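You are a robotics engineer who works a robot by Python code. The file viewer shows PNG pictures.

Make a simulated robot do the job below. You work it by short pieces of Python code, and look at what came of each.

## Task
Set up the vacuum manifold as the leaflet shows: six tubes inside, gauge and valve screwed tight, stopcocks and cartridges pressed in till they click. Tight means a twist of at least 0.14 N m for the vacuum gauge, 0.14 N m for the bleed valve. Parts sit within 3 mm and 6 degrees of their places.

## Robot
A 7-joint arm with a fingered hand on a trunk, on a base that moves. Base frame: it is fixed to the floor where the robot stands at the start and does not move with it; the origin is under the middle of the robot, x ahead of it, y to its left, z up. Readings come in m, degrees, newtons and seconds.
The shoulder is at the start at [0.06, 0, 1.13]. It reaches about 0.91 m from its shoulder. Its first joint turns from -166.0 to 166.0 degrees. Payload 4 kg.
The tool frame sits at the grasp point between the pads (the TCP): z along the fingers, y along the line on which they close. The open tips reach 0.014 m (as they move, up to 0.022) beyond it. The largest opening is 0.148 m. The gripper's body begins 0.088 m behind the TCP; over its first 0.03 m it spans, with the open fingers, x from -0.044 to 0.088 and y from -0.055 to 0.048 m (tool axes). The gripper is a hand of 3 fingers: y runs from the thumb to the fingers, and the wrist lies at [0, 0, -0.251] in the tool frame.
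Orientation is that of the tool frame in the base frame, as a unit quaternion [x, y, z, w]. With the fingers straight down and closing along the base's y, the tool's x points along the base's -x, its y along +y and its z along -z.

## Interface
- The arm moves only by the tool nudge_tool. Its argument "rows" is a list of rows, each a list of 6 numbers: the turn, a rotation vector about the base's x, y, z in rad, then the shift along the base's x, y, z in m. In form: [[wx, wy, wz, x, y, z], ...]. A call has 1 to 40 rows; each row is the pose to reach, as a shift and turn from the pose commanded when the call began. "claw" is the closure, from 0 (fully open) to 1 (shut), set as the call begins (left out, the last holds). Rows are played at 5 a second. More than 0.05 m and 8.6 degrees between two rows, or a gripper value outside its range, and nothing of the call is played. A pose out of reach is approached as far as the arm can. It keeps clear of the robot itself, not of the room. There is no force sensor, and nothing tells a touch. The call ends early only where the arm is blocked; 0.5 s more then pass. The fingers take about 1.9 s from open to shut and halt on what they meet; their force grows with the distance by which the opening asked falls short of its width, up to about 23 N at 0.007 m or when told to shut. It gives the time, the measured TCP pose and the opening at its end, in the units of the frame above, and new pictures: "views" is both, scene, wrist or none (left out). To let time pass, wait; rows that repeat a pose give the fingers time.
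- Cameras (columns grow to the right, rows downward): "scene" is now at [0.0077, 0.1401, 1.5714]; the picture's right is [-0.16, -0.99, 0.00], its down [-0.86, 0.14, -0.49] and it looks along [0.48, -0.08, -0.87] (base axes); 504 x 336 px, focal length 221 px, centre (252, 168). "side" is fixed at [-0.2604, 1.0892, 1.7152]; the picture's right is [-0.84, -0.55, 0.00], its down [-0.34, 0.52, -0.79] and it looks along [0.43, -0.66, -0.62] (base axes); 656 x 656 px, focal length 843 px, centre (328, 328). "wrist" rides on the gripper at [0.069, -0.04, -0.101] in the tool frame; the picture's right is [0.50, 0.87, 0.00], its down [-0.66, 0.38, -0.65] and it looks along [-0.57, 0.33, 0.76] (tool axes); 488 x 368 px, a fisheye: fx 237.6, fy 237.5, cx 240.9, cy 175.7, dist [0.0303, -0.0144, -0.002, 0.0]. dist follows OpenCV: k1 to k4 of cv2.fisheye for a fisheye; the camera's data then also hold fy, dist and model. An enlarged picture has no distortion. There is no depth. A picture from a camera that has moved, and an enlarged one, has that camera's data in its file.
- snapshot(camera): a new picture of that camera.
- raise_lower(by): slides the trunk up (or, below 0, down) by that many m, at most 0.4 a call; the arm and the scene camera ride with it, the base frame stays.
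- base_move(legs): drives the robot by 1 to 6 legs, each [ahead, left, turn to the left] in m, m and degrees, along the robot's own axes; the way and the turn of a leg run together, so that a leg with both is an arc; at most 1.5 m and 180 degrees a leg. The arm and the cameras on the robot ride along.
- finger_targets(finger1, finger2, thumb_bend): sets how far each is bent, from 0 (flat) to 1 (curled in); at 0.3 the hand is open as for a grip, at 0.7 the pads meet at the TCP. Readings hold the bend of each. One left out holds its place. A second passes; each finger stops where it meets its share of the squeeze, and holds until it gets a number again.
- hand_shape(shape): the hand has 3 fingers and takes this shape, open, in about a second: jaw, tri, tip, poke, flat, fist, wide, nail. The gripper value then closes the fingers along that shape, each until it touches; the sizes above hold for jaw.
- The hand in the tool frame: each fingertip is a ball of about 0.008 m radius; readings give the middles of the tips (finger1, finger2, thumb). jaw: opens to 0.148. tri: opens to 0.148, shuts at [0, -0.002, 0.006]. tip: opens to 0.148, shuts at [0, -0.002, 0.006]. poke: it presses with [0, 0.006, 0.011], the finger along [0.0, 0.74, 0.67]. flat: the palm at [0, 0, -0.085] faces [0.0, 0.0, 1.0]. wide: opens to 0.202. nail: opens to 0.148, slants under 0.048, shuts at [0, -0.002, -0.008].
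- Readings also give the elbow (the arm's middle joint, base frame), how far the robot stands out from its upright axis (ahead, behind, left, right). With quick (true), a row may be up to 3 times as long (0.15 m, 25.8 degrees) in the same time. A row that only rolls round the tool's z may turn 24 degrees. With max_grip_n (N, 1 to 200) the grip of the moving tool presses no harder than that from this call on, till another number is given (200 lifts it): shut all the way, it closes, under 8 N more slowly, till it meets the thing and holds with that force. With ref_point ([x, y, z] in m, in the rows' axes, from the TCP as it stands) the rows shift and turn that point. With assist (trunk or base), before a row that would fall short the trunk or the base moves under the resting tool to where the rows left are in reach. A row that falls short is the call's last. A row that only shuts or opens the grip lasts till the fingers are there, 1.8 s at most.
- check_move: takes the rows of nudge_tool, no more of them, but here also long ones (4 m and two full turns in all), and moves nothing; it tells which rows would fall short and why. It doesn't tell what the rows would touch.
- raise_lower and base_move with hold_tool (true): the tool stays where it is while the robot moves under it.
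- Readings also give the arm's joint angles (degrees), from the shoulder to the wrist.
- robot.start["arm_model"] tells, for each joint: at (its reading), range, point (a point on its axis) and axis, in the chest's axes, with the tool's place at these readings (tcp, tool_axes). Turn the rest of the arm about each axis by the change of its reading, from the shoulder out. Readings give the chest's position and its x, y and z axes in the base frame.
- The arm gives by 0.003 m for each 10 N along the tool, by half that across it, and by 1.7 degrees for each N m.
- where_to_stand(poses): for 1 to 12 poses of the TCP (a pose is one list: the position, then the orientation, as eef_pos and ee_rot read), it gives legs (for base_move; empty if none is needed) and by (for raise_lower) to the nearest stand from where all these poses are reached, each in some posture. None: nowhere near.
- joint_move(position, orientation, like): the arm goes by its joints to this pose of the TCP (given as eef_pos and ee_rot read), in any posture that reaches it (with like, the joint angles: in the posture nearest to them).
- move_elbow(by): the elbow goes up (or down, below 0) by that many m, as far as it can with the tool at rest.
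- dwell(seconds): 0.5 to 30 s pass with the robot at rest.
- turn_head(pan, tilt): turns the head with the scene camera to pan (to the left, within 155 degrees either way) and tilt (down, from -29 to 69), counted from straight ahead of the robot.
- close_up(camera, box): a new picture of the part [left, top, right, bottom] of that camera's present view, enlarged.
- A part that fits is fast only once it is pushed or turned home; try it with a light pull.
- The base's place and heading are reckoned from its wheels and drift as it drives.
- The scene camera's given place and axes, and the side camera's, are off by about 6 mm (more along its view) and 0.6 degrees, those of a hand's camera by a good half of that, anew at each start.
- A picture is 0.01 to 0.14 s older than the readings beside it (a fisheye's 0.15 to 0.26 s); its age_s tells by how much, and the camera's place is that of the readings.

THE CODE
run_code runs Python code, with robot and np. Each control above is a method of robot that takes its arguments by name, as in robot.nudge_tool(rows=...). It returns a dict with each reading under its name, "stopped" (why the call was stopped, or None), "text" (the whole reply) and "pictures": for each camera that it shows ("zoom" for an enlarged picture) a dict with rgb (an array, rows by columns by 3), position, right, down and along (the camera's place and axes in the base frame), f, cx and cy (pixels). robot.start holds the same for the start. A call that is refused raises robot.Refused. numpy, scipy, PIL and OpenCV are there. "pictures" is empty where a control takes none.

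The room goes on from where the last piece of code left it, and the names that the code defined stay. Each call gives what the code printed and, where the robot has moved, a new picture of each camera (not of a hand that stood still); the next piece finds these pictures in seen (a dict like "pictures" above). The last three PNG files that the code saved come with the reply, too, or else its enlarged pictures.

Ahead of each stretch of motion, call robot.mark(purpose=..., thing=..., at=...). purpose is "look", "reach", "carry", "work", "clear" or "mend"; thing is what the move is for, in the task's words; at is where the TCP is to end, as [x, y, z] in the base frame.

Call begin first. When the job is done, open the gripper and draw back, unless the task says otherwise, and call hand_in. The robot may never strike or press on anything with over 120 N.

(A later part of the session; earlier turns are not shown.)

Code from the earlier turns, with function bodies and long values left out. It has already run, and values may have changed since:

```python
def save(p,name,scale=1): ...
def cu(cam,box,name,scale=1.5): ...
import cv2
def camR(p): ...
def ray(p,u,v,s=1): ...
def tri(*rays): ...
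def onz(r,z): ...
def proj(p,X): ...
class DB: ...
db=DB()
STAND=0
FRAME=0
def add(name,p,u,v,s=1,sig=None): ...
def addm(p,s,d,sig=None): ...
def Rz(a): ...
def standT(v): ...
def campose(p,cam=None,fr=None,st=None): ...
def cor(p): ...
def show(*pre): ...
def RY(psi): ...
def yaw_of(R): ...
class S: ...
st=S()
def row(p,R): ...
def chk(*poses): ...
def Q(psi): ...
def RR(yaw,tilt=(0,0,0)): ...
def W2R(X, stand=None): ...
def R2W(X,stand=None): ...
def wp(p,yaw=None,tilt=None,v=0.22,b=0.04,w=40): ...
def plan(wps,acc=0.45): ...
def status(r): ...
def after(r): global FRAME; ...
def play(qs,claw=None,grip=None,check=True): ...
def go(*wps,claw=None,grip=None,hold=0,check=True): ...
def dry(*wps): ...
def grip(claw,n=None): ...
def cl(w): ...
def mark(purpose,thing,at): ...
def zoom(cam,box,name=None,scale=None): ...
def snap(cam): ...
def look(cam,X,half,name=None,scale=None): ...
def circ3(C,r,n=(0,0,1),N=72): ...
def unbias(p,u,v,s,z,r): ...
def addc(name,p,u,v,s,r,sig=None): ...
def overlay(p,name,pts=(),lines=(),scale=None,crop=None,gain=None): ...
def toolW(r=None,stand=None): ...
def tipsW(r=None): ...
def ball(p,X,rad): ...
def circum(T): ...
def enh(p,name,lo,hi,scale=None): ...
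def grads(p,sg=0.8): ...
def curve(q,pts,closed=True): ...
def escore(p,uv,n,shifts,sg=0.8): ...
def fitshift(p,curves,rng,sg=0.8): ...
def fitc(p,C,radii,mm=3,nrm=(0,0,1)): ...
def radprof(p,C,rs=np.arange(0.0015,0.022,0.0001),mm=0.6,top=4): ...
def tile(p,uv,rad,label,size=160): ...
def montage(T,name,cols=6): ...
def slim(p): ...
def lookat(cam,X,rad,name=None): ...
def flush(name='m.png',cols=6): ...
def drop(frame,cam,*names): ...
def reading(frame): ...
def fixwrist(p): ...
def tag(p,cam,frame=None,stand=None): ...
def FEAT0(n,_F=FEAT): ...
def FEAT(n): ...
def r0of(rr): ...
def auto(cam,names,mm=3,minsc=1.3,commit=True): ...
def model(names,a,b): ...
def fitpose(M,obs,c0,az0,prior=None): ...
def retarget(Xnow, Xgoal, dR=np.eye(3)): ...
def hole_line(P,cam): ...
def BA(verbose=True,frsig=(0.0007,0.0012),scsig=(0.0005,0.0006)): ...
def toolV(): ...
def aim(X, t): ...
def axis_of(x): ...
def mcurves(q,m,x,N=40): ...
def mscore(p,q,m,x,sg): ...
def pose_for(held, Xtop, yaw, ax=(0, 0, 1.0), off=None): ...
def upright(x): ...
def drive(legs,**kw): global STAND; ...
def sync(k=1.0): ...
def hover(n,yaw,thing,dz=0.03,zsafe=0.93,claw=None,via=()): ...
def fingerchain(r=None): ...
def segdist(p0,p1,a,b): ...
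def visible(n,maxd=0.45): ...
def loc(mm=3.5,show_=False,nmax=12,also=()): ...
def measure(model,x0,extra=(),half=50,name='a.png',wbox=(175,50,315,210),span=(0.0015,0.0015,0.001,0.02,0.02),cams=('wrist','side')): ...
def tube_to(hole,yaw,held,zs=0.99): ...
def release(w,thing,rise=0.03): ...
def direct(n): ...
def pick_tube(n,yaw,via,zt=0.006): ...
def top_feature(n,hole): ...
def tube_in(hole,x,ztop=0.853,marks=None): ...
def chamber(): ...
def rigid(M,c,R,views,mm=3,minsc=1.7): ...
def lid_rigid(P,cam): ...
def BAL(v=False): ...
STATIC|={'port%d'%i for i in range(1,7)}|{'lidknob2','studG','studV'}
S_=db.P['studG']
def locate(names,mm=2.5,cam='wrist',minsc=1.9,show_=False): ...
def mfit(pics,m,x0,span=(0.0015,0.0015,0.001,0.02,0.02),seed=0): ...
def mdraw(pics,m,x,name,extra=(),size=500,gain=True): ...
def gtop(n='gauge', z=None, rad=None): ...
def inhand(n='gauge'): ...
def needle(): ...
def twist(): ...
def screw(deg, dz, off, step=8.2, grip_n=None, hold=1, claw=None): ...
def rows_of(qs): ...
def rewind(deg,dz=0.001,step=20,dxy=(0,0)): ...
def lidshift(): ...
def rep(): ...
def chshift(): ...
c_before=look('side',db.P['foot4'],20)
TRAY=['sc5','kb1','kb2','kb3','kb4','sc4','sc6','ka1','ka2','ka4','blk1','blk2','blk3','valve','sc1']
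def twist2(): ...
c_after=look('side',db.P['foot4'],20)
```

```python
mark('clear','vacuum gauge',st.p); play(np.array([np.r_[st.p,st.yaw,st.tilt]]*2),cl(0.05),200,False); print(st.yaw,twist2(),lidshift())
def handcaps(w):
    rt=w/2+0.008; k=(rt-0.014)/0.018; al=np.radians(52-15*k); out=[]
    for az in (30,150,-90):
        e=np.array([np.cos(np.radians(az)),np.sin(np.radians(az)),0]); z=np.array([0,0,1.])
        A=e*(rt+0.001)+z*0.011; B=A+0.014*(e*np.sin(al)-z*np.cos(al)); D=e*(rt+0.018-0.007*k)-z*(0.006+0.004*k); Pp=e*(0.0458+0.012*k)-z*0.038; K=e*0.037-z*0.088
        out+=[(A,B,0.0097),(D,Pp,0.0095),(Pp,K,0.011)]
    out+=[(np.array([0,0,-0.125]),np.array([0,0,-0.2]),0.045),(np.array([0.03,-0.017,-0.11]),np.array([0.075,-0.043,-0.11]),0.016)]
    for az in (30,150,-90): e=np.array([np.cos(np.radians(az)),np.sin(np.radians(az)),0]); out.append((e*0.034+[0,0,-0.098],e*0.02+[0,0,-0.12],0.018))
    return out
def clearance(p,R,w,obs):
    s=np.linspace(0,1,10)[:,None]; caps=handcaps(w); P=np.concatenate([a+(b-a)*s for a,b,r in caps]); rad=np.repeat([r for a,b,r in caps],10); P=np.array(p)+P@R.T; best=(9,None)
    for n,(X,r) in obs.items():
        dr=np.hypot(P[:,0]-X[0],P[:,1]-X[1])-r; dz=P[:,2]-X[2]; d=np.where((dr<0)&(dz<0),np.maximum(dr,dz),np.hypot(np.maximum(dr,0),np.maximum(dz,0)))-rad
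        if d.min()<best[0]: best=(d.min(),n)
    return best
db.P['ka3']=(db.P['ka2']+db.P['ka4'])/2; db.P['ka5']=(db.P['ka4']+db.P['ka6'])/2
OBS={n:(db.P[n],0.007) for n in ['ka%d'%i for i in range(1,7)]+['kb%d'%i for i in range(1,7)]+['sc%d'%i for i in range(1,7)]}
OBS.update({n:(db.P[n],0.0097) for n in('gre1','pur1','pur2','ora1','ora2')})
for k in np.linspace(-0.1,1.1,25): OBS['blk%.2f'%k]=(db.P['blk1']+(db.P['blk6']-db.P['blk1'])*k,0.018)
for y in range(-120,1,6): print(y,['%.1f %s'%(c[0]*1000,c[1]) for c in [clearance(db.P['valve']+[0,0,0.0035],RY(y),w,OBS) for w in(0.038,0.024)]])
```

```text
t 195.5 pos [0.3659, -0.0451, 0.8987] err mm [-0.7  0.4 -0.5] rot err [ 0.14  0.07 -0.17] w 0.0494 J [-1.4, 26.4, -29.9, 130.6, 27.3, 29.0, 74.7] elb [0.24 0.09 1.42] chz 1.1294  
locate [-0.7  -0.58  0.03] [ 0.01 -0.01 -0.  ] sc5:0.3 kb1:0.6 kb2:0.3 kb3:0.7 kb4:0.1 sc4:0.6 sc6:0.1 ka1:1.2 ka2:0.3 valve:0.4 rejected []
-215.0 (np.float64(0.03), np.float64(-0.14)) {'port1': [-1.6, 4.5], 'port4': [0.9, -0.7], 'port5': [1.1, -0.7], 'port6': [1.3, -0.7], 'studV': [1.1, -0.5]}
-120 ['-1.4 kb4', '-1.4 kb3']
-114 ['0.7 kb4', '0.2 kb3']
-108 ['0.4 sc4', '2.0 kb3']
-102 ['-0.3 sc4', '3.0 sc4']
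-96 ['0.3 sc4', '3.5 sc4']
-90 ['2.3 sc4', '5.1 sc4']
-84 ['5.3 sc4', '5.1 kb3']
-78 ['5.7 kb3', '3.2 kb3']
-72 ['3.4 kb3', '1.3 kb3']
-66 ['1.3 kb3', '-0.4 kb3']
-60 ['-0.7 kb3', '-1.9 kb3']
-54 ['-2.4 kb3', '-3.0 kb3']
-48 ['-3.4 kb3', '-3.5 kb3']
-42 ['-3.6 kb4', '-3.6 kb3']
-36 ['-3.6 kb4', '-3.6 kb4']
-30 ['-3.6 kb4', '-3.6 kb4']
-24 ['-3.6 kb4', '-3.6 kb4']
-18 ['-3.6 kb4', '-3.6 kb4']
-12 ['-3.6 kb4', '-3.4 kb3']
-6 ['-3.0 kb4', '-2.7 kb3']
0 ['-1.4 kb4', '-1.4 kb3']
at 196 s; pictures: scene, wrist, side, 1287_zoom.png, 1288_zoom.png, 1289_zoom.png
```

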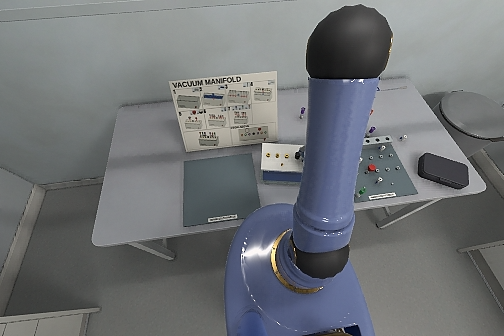

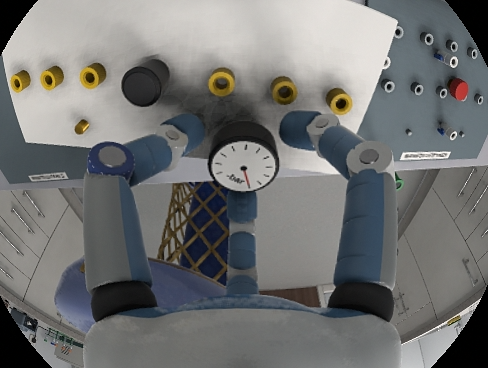

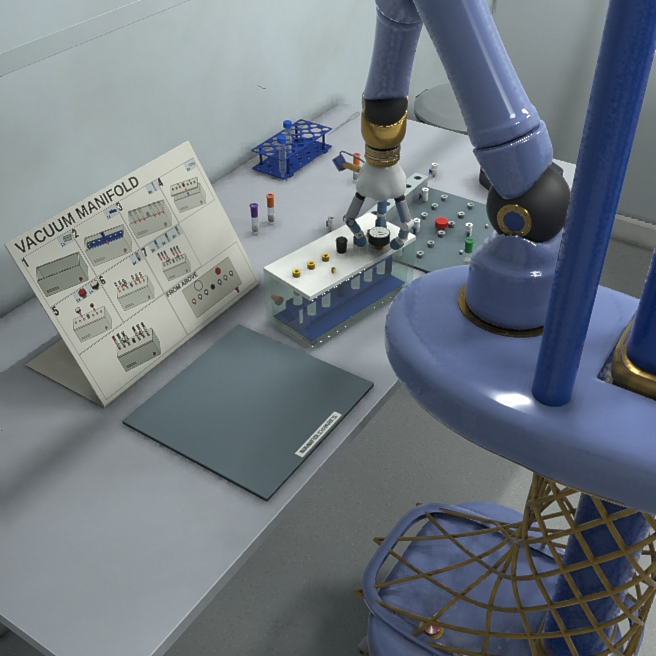

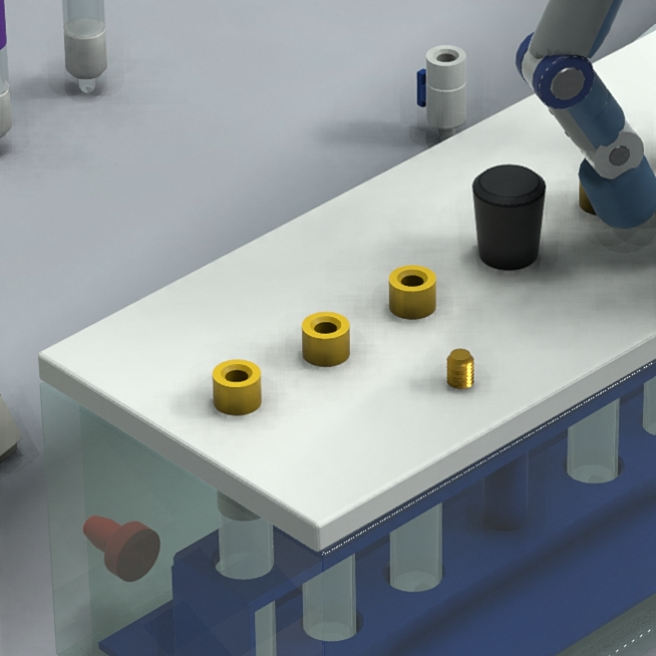

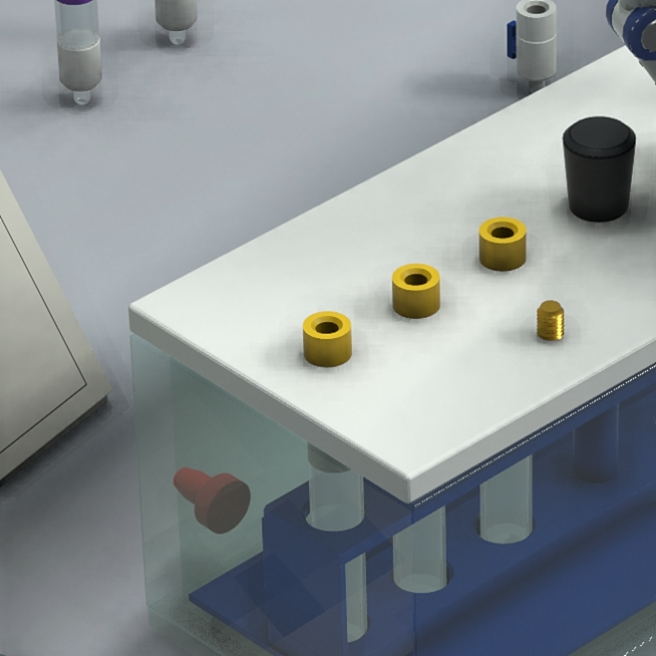

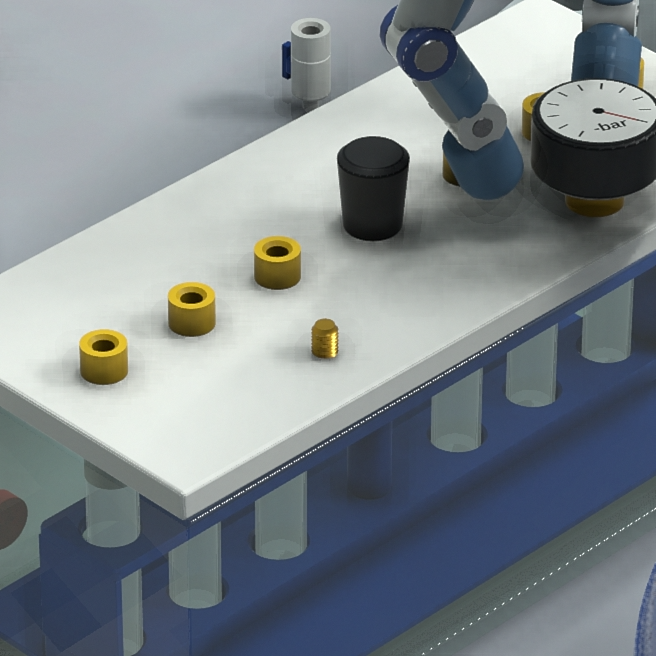

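```python
import inspect
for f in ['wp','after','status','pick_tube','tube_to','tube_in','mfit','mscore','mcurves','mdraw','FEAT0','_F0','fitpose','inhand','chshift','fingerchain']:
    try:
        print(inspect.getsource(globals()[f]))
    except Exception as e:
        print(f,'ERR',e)
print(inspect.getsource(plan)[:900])
print(st.p, st.yaw, st.tilt, STAND, st.r.keys())
p=snap('side'); save(p,'s.png',1.5)
p=snap('scene'); save(p,'c.png',2)
look('side',[0.72,0.25,0.9],90,'l.png')
```

```text
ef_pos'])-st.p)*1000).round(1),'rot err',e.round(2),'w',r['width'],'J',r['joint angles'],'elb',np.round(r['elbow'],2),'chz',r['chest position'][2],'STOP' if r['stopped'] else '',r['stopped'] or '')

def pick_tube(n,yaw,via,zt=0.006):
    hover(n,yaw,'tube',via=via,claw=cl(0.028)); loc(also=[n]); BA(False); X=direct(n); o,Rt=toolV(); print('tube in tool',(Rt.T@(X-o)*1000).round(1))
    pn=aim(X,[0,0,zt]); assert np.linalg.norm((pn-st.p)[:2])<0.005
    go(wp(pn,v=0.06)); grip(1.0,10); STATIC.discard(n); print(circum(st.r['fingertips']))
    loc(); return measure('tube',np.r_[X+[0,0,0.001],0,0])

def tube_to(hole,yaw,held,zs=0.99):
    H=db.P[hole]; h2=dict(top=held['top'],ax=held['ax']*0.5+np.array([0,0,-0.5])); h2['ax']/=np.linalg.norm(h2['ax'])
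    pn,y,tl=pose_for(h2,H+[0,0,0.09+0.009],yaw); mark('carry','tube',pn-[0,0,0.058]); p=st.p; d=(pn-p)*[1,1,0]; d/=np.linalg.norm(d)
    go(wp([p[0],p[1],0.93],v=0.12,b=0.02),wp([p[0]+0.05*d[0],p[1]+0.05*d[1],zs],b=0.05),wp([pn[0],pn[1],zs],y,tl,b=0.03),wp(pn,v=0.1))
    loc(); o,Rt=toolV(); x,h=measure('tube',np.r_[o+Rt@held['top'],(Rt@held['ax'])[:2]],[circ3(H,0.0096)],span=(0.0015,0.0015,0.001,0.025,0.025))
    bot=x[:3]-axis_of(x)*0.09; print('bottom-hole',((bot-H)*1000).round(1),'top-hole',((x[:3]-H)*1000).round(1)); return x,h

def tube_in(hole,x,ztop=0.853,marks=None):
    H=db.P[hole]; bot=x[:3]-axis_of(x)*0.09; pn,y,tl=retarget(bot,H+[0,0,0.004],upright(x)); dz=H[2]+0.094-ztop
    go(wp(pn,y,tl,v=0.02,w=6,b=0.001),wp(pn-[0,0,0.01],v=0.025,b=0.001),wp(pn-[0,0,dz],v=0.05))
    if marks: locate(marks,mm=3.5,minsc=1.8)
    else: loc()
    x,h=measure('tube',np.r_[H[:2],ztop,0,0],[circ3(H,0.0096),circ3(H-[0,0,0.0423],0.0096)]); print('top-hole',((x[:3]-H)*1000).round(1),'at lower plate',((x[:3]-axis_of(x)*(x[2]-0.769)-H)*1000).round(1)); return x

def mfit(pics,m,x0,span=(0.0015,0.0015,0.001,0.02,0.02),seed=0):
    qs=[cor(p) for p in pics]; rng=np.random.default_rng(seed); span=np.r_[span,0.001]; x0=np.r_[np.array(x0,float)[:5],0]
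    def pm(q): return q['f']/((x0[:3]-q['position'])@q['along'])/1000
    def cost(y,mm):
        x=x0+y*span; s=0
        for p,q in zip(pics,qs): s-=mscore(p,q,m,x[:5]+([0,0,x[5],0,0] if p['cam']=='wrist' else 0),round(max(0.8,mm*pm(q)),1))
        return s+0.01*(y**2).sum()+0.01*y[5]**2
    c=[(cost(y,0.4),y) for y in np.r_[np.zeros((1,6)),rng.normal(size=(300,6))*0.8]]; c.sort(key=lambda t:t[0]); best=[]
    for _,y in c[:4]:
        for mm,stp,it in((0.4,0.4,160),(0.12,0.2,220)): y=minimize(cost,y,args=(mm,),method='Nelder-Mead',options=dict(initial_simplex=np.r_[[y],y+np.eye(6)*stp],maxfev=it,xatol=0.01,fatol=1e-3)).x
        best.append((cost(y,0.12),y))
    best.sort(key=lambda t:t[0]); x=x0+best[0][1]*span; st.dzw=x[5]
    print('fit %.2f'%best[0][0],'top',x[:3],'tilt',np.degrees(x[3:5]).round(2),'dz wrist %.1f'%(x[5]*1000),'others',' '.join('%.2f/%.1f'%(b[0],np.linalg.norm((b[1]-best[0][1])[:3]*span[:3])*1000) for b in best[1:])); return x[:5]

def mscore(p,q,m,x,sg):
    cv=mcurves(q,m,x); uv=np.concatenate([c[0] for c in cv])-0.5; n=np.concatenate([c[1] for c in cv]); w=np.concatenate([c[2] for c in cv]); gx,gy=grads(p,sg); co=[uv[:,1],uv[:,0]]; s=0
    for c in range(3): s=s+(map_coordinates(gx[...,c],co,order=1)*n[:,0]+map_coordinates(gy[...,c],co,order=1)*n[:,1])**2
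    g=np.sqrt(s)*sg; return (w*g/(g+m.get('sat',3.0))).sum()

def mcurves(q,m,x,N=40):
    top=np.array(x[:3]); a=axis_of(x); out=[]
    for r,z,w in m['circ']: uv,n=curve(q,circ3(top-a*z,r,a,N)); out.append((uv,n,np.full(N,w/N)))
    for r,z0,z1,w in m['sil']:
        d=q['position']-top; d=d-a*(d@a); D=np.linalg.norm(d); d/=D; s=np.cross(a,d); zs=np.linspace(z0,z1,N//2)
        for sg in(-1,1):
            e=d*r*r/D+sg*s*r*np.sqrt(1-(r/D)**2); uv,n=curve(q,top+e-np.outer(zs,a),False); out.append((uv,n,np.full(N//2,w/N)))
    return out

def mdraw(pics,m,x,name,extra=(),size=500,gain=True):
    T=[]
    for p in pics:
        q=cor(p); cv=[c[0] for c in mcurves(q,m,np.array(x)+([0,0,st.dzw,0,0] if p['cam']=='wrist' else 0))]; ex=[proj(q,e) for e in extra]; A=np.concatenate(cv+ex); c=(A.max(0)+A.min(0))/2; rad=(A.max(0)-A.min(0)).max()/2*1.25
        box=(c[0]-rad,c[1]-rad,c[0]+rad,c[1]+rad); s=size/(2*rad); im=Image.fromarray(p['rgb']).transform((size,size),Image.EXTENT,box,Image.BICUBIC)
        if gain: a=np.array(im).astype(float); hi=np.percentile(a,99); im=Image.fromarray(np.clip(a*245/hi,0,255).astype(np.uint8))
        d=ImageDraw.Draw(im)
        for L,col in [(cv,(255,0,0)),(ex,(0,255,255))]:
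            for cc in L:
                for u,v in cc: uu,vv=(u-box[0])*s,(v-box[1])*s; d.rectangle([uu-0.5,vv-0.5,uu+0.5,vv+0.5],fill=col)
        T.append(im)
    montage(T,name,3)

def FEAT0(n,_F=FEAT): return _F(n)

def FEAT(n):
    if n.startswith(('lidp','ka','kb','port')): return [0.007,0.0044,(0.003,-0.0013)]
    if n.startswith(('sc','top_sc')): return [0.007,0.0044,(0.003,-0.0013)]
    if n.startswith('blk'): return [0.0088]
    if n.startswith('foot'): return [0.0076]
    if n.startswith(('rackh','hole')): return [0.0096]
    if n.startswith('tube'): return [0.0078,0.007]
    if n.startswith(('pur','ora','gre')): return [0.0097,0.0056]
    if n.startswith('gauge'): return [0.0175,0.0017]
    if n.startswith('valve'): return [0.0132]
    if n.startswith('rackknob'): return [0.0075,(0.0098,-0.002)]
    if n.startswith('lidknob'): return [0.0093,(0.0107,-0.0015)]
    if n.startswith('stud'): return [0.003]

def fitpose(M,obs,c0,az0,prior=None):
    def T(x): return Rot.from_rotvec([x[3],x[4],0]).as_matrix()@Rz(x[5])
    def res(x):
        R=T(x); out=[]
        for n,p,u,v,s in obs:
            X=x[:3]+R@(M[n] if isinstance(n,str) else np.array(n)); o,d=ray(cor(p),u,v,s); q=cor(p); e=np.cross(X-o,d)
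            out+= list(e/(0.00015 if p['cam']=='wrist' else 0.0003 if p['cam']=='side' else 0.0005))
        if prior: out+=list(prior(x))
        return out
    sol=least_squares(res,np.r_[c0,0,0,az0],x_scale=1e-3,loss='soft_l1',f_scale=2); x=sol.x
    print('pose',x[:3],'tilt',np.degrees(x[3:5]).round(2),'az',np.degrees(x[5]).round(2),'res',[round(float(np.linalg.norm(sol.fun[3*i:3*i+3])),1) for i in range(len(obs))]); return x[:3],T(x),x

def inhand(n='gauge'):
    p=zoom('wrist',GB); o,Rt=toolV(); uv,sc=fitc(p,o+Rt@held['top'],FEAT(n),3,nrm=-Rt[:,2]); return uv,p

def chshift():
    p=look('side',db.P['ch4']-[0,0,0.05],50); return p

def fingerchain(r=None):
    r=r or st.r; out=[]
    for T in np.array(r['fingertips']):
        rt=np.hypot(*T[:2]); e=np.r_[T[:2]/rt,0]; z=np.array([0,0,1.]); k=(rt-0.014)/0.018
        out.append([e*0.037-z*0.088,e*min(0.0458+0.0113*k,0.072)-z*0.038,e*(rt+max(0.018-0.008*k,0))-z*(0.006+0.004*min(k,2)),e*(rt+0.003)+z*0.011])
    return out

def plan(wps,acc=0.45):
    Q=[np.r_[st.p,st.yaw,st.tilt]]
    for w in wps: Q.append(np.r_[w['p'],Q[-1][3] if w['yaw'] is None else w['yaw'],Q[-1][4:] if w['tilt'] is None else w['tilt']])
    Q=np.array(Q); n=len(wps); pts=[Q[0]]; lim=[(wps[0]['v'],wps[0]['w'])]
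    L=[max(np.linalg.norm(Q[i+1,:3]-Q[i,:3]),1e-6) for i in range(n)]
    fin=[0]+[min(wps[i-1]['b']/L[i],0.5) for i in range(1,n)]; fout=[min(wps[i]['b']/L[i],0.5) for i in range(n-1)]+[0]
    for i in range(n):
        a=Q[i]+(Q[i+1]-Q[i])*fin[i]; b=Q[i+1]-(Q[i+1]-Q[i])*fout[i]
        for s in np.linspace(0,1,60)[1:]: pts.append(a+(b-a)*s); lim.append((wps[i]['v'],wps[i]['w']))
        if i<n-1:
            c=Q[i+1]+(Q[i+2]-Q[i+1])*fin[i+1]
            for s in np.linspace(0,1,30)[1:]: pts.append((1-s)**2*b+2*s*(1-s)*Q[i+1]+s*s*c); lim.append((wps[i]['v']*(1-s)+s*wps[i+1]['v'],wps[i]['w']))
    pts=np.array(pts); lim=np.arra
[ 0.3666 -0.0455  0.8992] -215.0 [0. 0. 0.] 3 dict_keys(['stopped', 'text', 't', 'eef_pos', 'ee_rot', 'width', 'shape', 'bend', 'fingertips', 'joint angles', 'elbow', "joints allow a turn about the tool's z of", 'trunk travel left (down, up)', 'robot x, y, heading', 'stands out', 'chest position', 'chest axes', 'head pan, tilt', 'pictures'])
at 196 s; pictures: s.png, c.png, l.png
```

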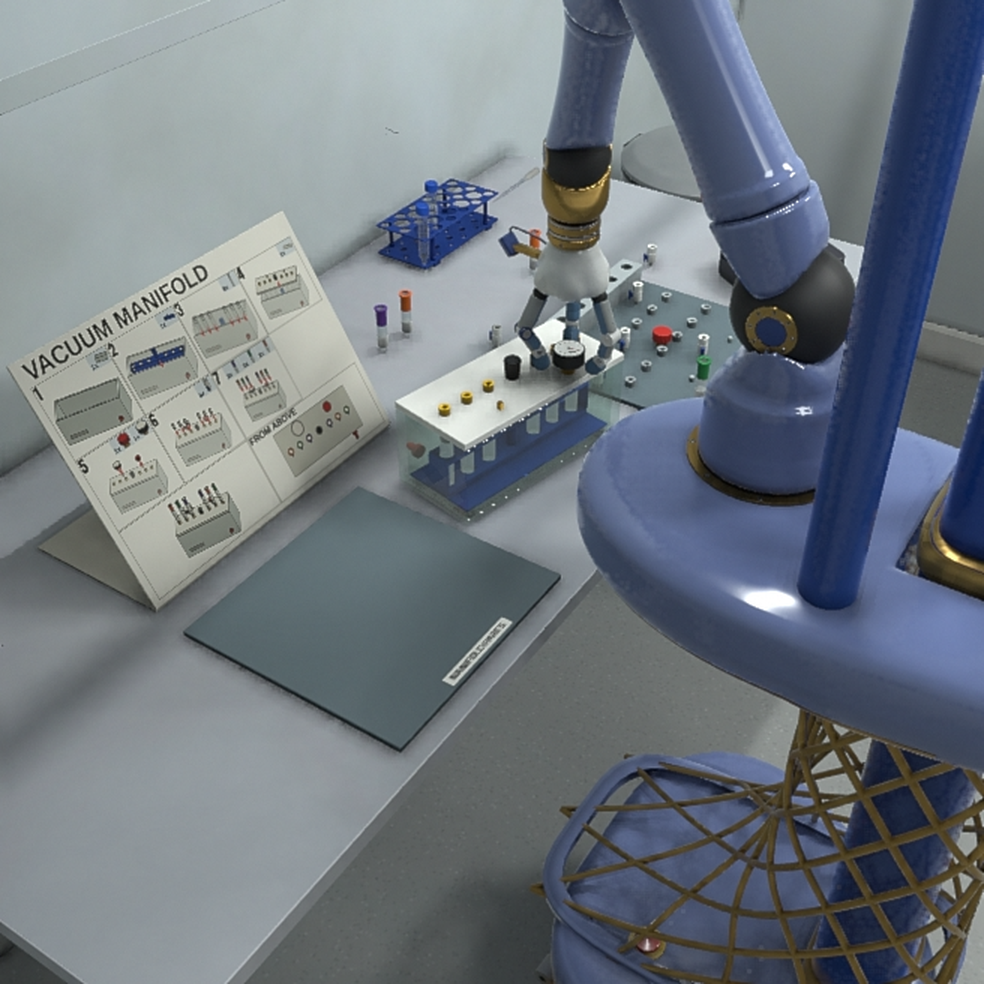

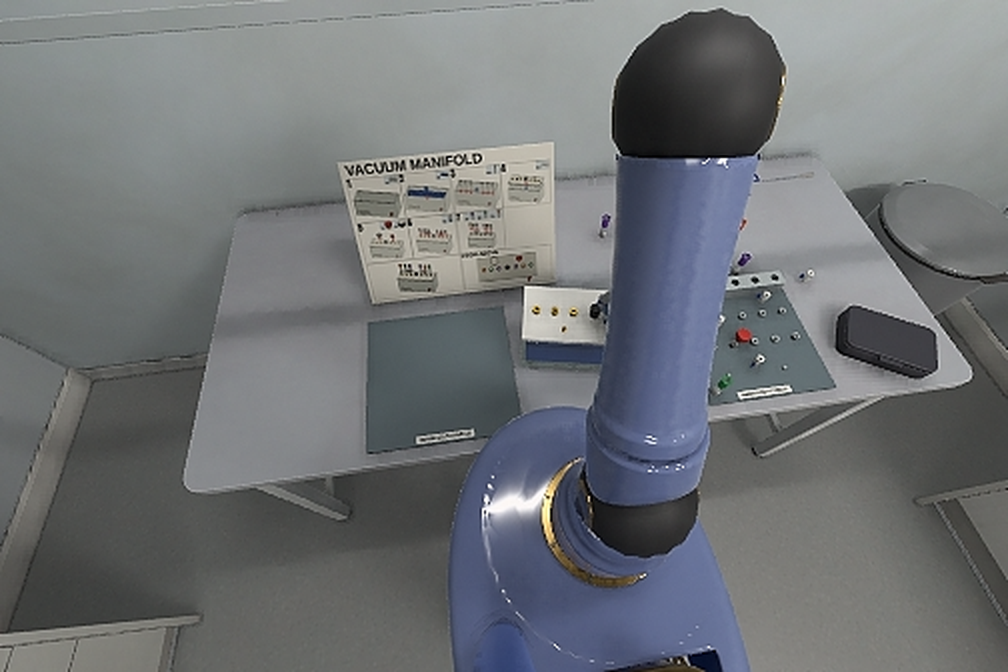

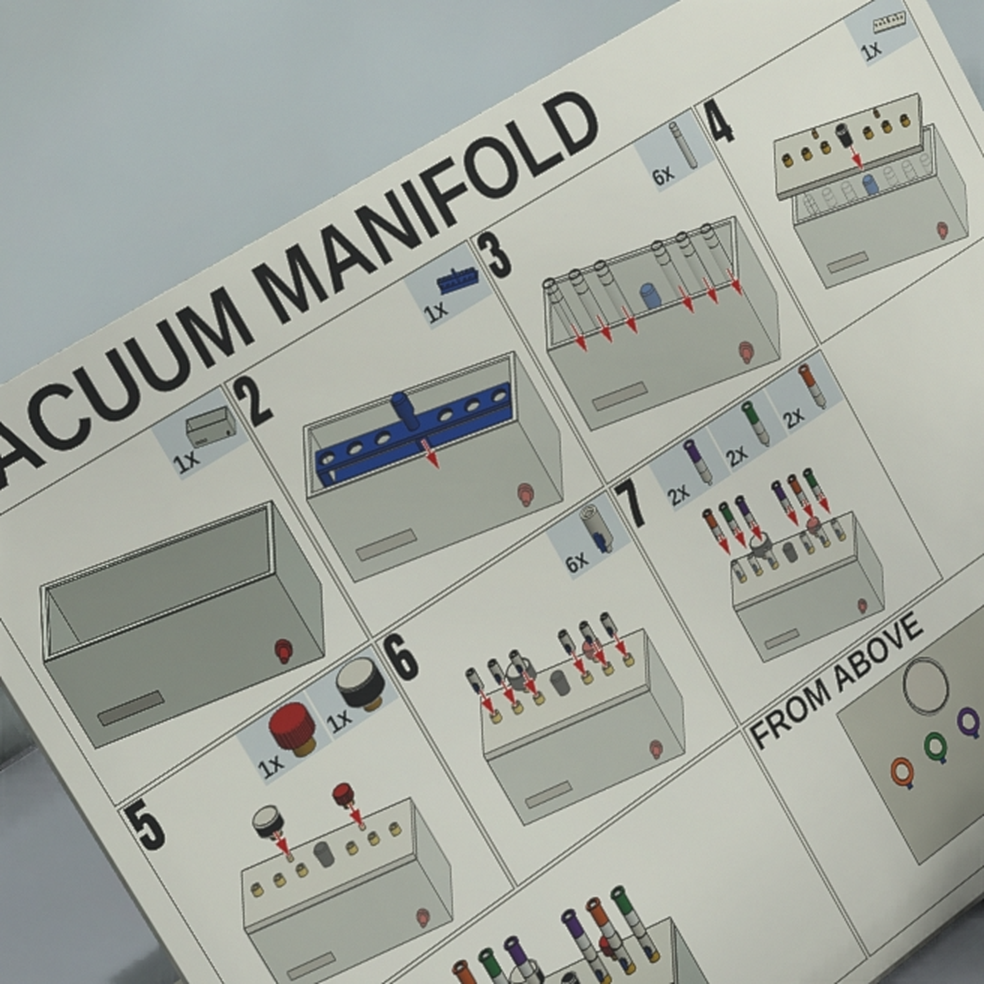

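```python
LO={n:(db.P[n]+[0.001,-0.0005,0],0.007) for n in ['port3','port4','port5','port6']}
LO['knob']=(db.P['lidknob2'],0.0107); LO['gauge']=(np.r_[db.P['studG'][:2],0.9004],0.02)
S=db.P['studV']+[0.0011,-0.0005,0]
for zt in (0.002,0.0035):
  for w in (0.028,0.036,0.04):
    c=[clearance(np.r_[S[:2],0.8933+zt],RY(y),w,LO) for y in range(0,120,5)]
    m=min(c); print(zt,w,round(m[0]*1000,1),m[1])
V=db.P['valve']
for y in range(-130,40,8):
    c=clearance(V+[0,0,0.0035],RY(y),0.038,OBS); print(y,round(c[0]*1000,1),c[1],end=' | ')
X=W2R(V); print(X)
dry(wp(st.p+[0,0,0.04],v=0.1,b=0.015),wp([0.372,-0.15,0.95],-160,b=0.05),wp([X[0],X[1],0.90],-82,b=0.05),wp(X+[0,0,0.03],v=0.12))
print(st.r['joint angles'],st.r["joints allow a turn about the tool's z of"])
```

```text
0.002 0.028 3.0 port5
0.002 0.036 0.2 port5
0.002 0.04 -1.2 port5
0.0035 0.028 4.0 port5
0.0035 0.036 1.2 port5
0.0035 0.04 -0.1 port5
-130 -3.6 kb4 | -122 -2.0 kb4 | -114 0.7 kb4 | -106 0.0 sc4 | -98 -0.1 sc4 | -90 2.3 sc4 | -82 5.8 sc6 | -74 4.2 kb3 | -66 1.3 kb3 | -58 -1.3 kb3 | -50 -3.1 kb3 | -42 -3.6 kb4 | -34 -3.6 kb4 | -26 -3.6 kb4 | -18 -3.6 kb4 | -10 -3.6 kb4 | -2 -2.0 kb4 | 6 0.7 kb4 | 14 0.0 sc4 | 22 -0.1 sc4 | 30 2.3 sc4 | 38 5.8 sc6 | [ 0.3733 -0.3265  0.7775]
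23 every row is in reach
fingertips at the last pose, as now bent (base frame): [[0.385, -0.295, 0.801], [0.394, -0.352, 0.801], [0.341, -0.33, 0.801]]
[-1.4, 26.4, -29.9, 130.6, 27.3, 29.0, 74.7] [130.0, -330.0]
at 196 s; pictures: scene, wrist, side
```

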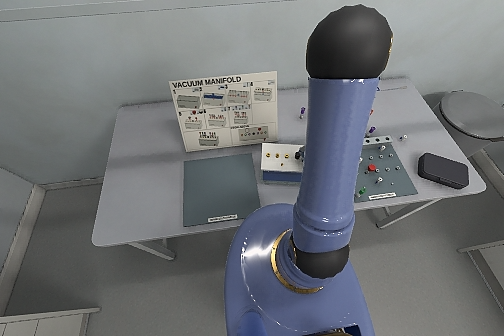

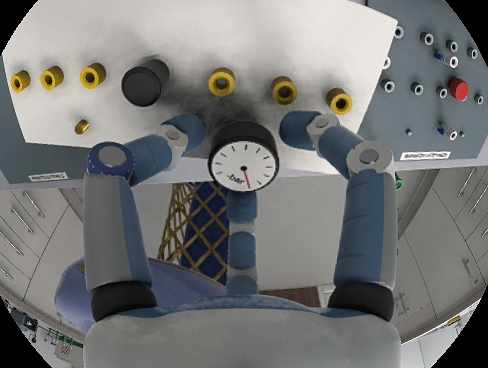

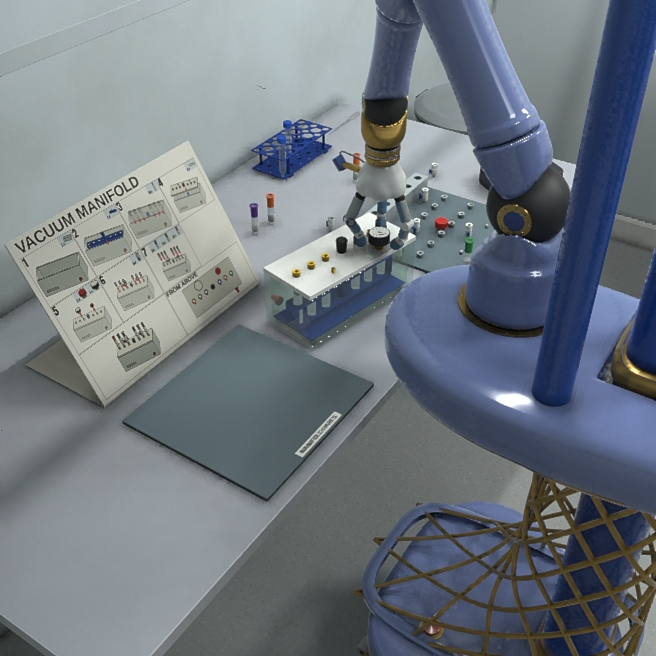

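```python
mark('clear','vacuum gauge',st.p+[0,0,0.04])
go(wp(st.p+[0,-0.001,0.04],v=0.12))
X=W2R(db.P['valve']); mark('reach','bleed valve',X+[0,0,0.0035])
go(wp([0.372,-0.15,0.945],-160,b=0.05),wp([X[0],X[1],0.88],-82,b=0.04),wp(X+[0,0,0.035],v=0.12),claw=cl(0.038),hold=1)
loc(also=['valve'],show_=True); BA(False); X=direct('valve'); o,Rt=toolV(); print('valve in tool',(Rt.T@(X-o)*1000).round(1))
print(lidshift())
```

```text
t 196.6 pos [0.3661, -0.0463, 0.9389] err mm [-0.5  0.2 -0.3] rot err [ 0.11 -0.03 -0.17] w 0.0497 J [-6.0, 20.6, -35.3, 129.6, 20.9, 35.1, 79.9] elb [0.21 0.09 1.44] chz 1.1293  
t 201.2 pos [0.3748, -0.3267, 0.812] err mm [ 1.5 -0.2 -0.5] rot err [-0.09  0.08 -0.3 ] w 0.0388 J [52.6, 55.6, -1.1, 85.0, 1.3, 39.4, -62.1] elb [ 0.24 -0.14  1.29] chz 1.1294  
locate [-0.64  0.23 -1.53] [ 0.02 -0.03  0.02] kb3:0.2 sc6:0.5 ka4:0.2 kb2:0.9 kb5:0.5 ka2:0.3 blk4:0.4 ka1:1.1 blk2:0.3 sc5:0.6 sc1:0.1 rejected []
BA rms 0.45 n 683 big: []
stand 1 [-0.6  0.4] 0.12; stand 2 [-0.3  0.6] 0.23; stand 3 [ 0.8 -2.7] 0.44; frame off [-0.7  0.7 -1.2] [-0.   -0.04  0.03]
valve direct-map [-1.  -5.7  0. ] score 1.8
valve in tool [-6.  -2.4 35.2]
{'port1': [-0.0, -0.5], 'port4': [0.9, -0.7], 'port5': [1.1, -0.7], 'port6': [1.3, -0.6], 'studV': [1.0, -0.5]}
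at 201 s; pictures: scene, wrist, side, m.png
```

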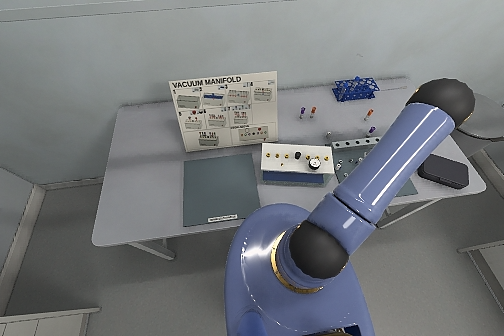

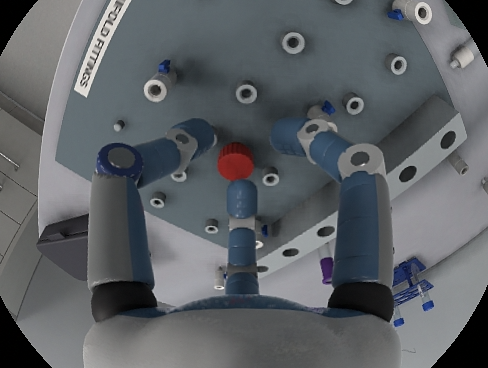

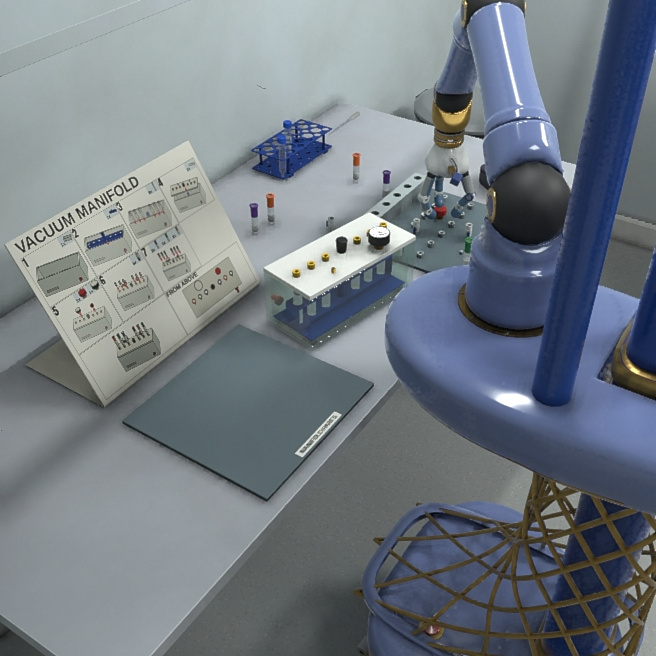

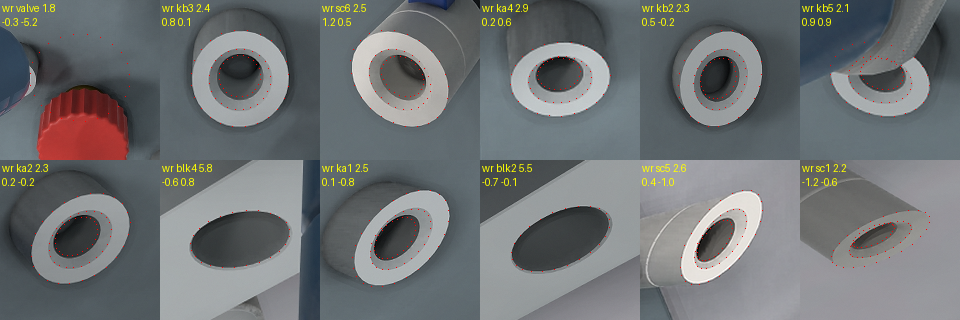

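```python
print(FEAT('valve'),db.P['valve'])
x,h=measure('valve',np.r_[db.P['valve'],0,0],wbox=(190,115,285,205),half=25,span=(0.002,0.002,0.001,0.01,0.01))
print((x[:3]-db.P['valve'])*1000)
```

```text
[0.0132] [ 0.3768 -0.3266  0.7779]
fit -1.92 top [ 0.3792 -0.3335  0.7797] tilt [0.3  0.13] dz wrist 1.2 others -1.84/4.4 -1.82/5.0 -1.81/5.0
in hand [-7.6  0.7 33.4] [0.2 0.3]
[ 2.3646 -6.8756  1.8055]
at 201 s; pictures: a.png
```

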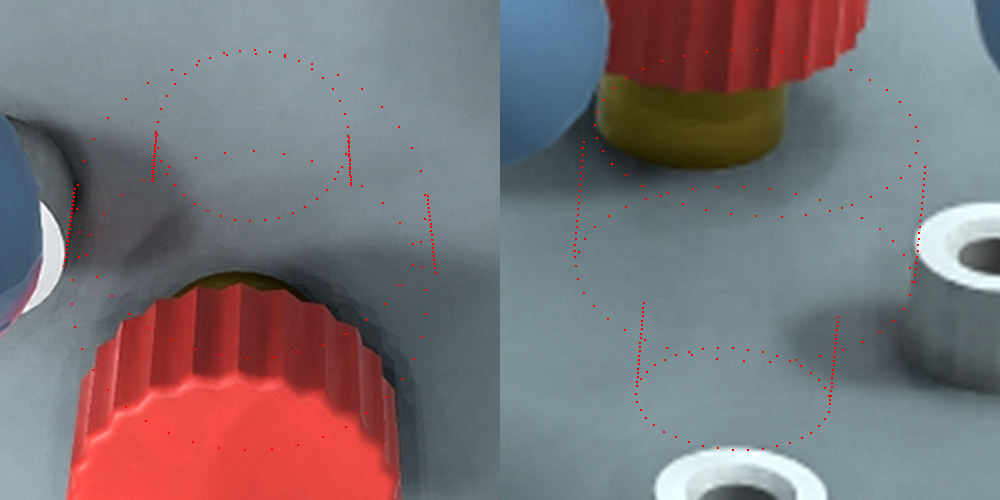

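```python
p=look('side',db.P['valve'],55); overlay(p,'s.png',pts=[db.P[n] for n in ['valve','sc3','sc4','sc5','sc6','gre1','kb3','kb4','kb2','kb5','ka3','ka4']])
q=zoom('wrist',(120,50,360,260)); overlay(q,'w.png',pts=[db.P[n] for n in ['valve','sc3','sc4','sc5','sc6','gre1','kb3','kb4','kb2','kb5','ka3','ka4']])
print([(o[1]['cam'],o[1]['frame'],o[1]['stand']) for o in db.obs if o[0]=='valve'],FRAME)
print(st.r['text'])
```

```text
[('side', 0, 0), ('scene', 0, 0), ('wrist', 0, 0), ('wrist', 5, 0), ('wrist', 13, 0), ('wrist', 14, 0), ('scene', 17, 1), ('wrist', 48, 2), ('wrist', 57, 3), ('wrist', 58, 3), ('wrist', 59, 3), ('wrist', 60, 3), ('wrist', 61, 3), ('wrist', 63, 3), ('wrist', 74, 3), ('wrist', 79, 3), ('wrist', 80, 3)] 90
t: 201.2
eef_pos: [0.3748, -0.3267, 0.812]
ee_rot: [0.658, 0.753, -0.001, 0.0]
width: 0.0388
shape: jaw
bend: [0.6, 0.6, 0.6]
fingertips: [[0.0227, 0.0132, 0.0049], [-0.0232, 0.0131, 0.0056], [-0.0002, -0.0268, 0.0065]]
joint angles: [52.6, 55.6, -1.1, 85.0, 1.3, 39.4, -62.1]
elbow: [0.2409, -0.1358, 1.2889]
joints allow a turn about the tool's z of: [270.0, -150.0]
trunk travel left (down, up): [-0.565, 0.025]
robot x, y, heading: [-0.0031, 0.0997, -0.0]
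stands out: [0.434, 0.318, 0.326, 0.485]
chest position: [-0.0018, 0.1013, 1.1294]
chest axes: [[1.0, -0.0039, -0.0001], [0.0039, 1.0, 0.0001], [0.0001, -0.0001, 1.0]]
head pan, tilt: [-9.2, 60.8]
at 201 s; pictures: s.png, w.png
```

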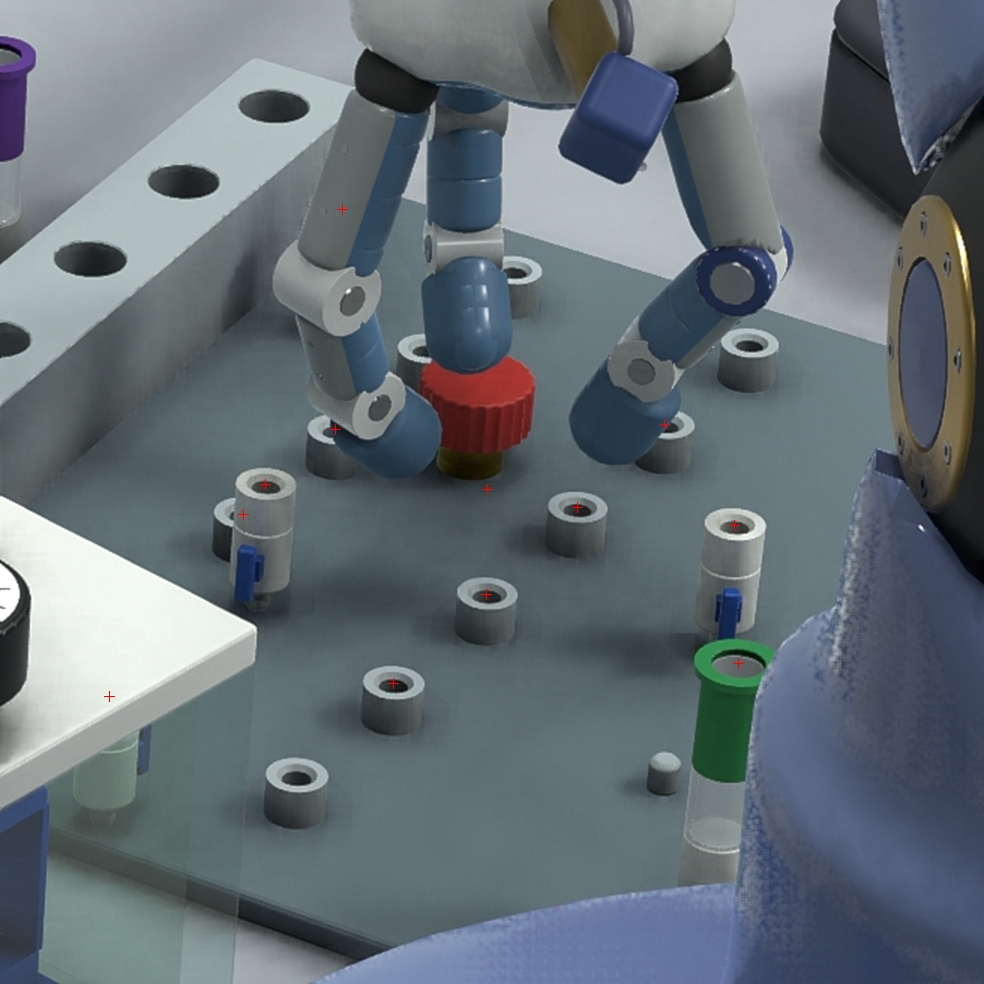

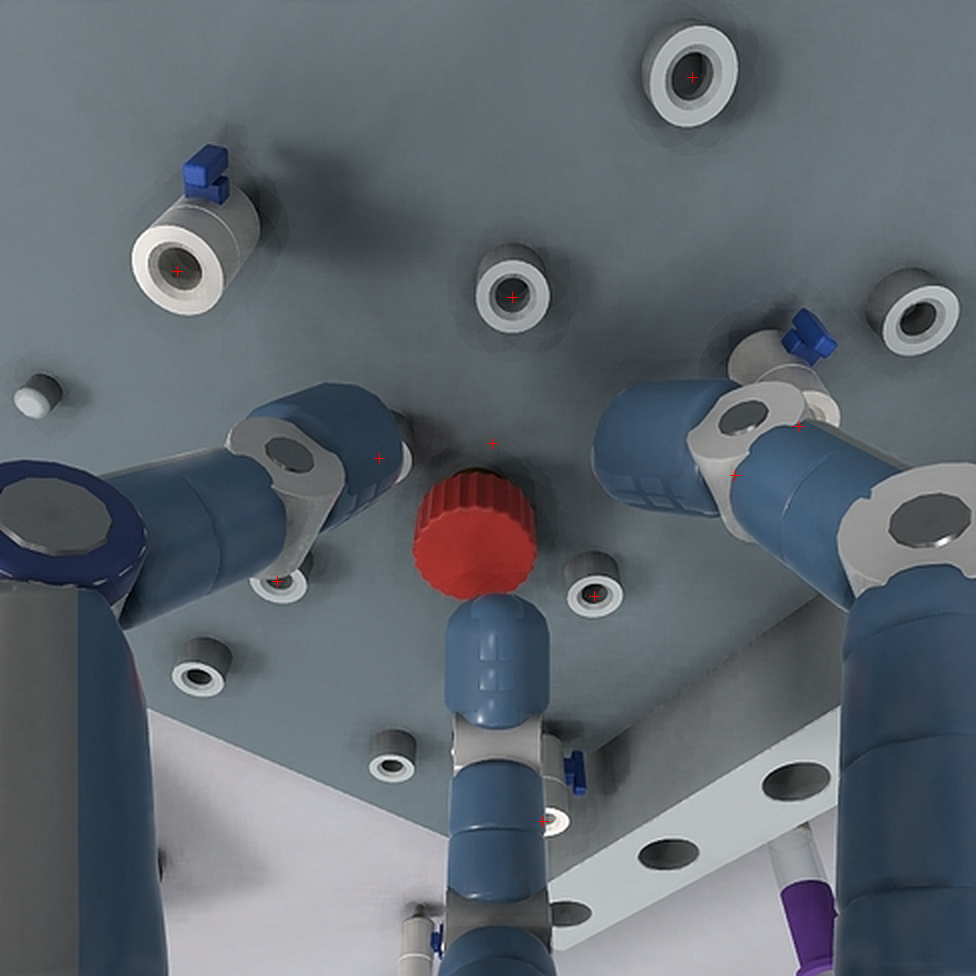

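```python
X1=onz(ray(cor(q),475,547,2),0.7777); X2,e=tri(ray(cor(q),475,547,2),ray(cor(p),478,381,1.5)); print(X1,X2,e)
db.obs=[o for o in db.obs if o[0]!='valve']; STATIC.discard('valve')
x,h=measure('valve',np.r_[X1,0,0],wbox=(190,120,285,205),half=25,span=(0.001,0.001,0.001,0.01,0.01))
db.P['valve']=x[:3].copy(); V=x[:3]
for y in range(-130,10,6):
    c=clearance(V+[0,0,0.0035],RY(y),0.038,OBS); print(y,round(c[0]*1000,1),c[1],end=' | ')
```

```text
[ 0.3899 -0.3495  0.7777] [ 0.3828 -0.3352  0.7998] [np.float64(2.9), np.float64(2.9)]
fit -3.34 top [ 0.3918 -0.3522  0.7777] tilt [-0.57  0.04] dz wrist -0.8 others -3.25/0.2 -3.24/0.3 -3.07/2.4
in hand [-27.9  10.5  35.4] [ 0.2 -0.6]
-130 0.2 ka4 | -124 0.7 kb4 | -118 -1.3 kb4 | -112 -2.9 kb4 | -106 -3.4 kb4 | -100 -3.4 kb4 | -94 -3.4 kb4 | -88 -3.4 kb4 | -82 -3.4 kb4 | -76 -3.4 kb4 | -70 -2.5 kb4 | -64 -0.7 kb4 | -58 1.4 kb4 | -52 1.1 ka4 | -46 -0.8 ka4 | -40 -2.2 ka4 | -34 -2.8 ka4 | -28 -2.9 ka4 | -22 -2.5 ka4 | -16 -1.5 ka4 | -10 0.2 ka4 | -4 0.7 kb4 | 2 -1.3 kb4 | 8 -2.9 kb4 |
at 201 s; pictures: a.png
```

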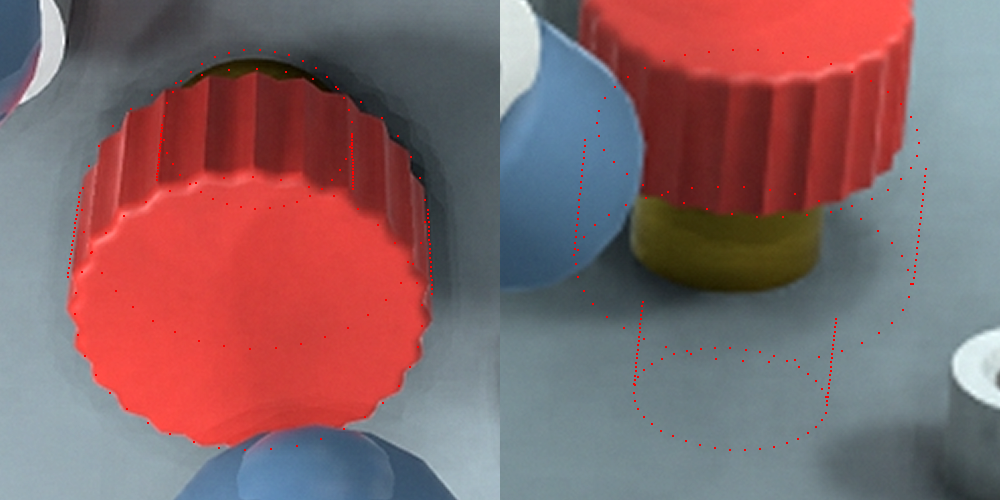

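```python
print(onz(ray(cor(p),478,381,1.5),0.7777))
for cam in ('side','wrist','scene'):
    s=snap(cam); print(cam,{k:v for k,v in s.items() if k in('age_s','t','frame')})
    a=s['rgb'].astype(int); m=(a[...,0]>140)&(a[...,1]<90)&(a[...,2]<90)&(a[...,0]>2.2*a[...,1])
    from scipy import ndimage as ndi
    L,n=ndi.label(m)
    for i in range(1,n+1):
        yy,xx=np.nonzero(L==i)
        if len(yy)>15: print('  ',len(yy),xx.mean().round(1),yy.mean().round(1),onz(ray(cor(s),xx.mean()+.5,yy.mean()+.5),0.774))
p=look('side',db.P['valve'],30); overlay(p,'s.png',pts=[db.P[n] for n in ['valve','sc3','sc4','sc5','sc6','gre1','kb3','kb4','kb2','kb5','ka3','ka4']])
q=zoom('wrist',(170,100,310,220)); overlay(q,'w.png',pts=[db.P[n] for n in ['valve','sc3','sc4','sc5','sc6','gre1','kb3','kb4','kb2','kb5','ka3','ka4']])
c=look('scene',db.P['valve'],60); overlay(c,'c.png',pts=[db.P[n] for n in ['valve','sc3','sc4','sc5','sc6','gre1','kb3','kb4','kb2','kb5','ka3','ka4']])
```

```text
[ 0.4017 -0.3702  0.7777]
side {'age_s': 0.122, 'frame': 90}
   16 442.6 208.9 [ 0.3981 -0.3761  0.774 ]
wrist {'age_s': 0.182, 'frame': 90}
   113 224.0 168.9 [ 0.3872 -0.3604  0.774 ]
scene {'age_s': 0.13, 'frame': 90}
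at 201 s; pictures: s.png, w.png, c.png
```

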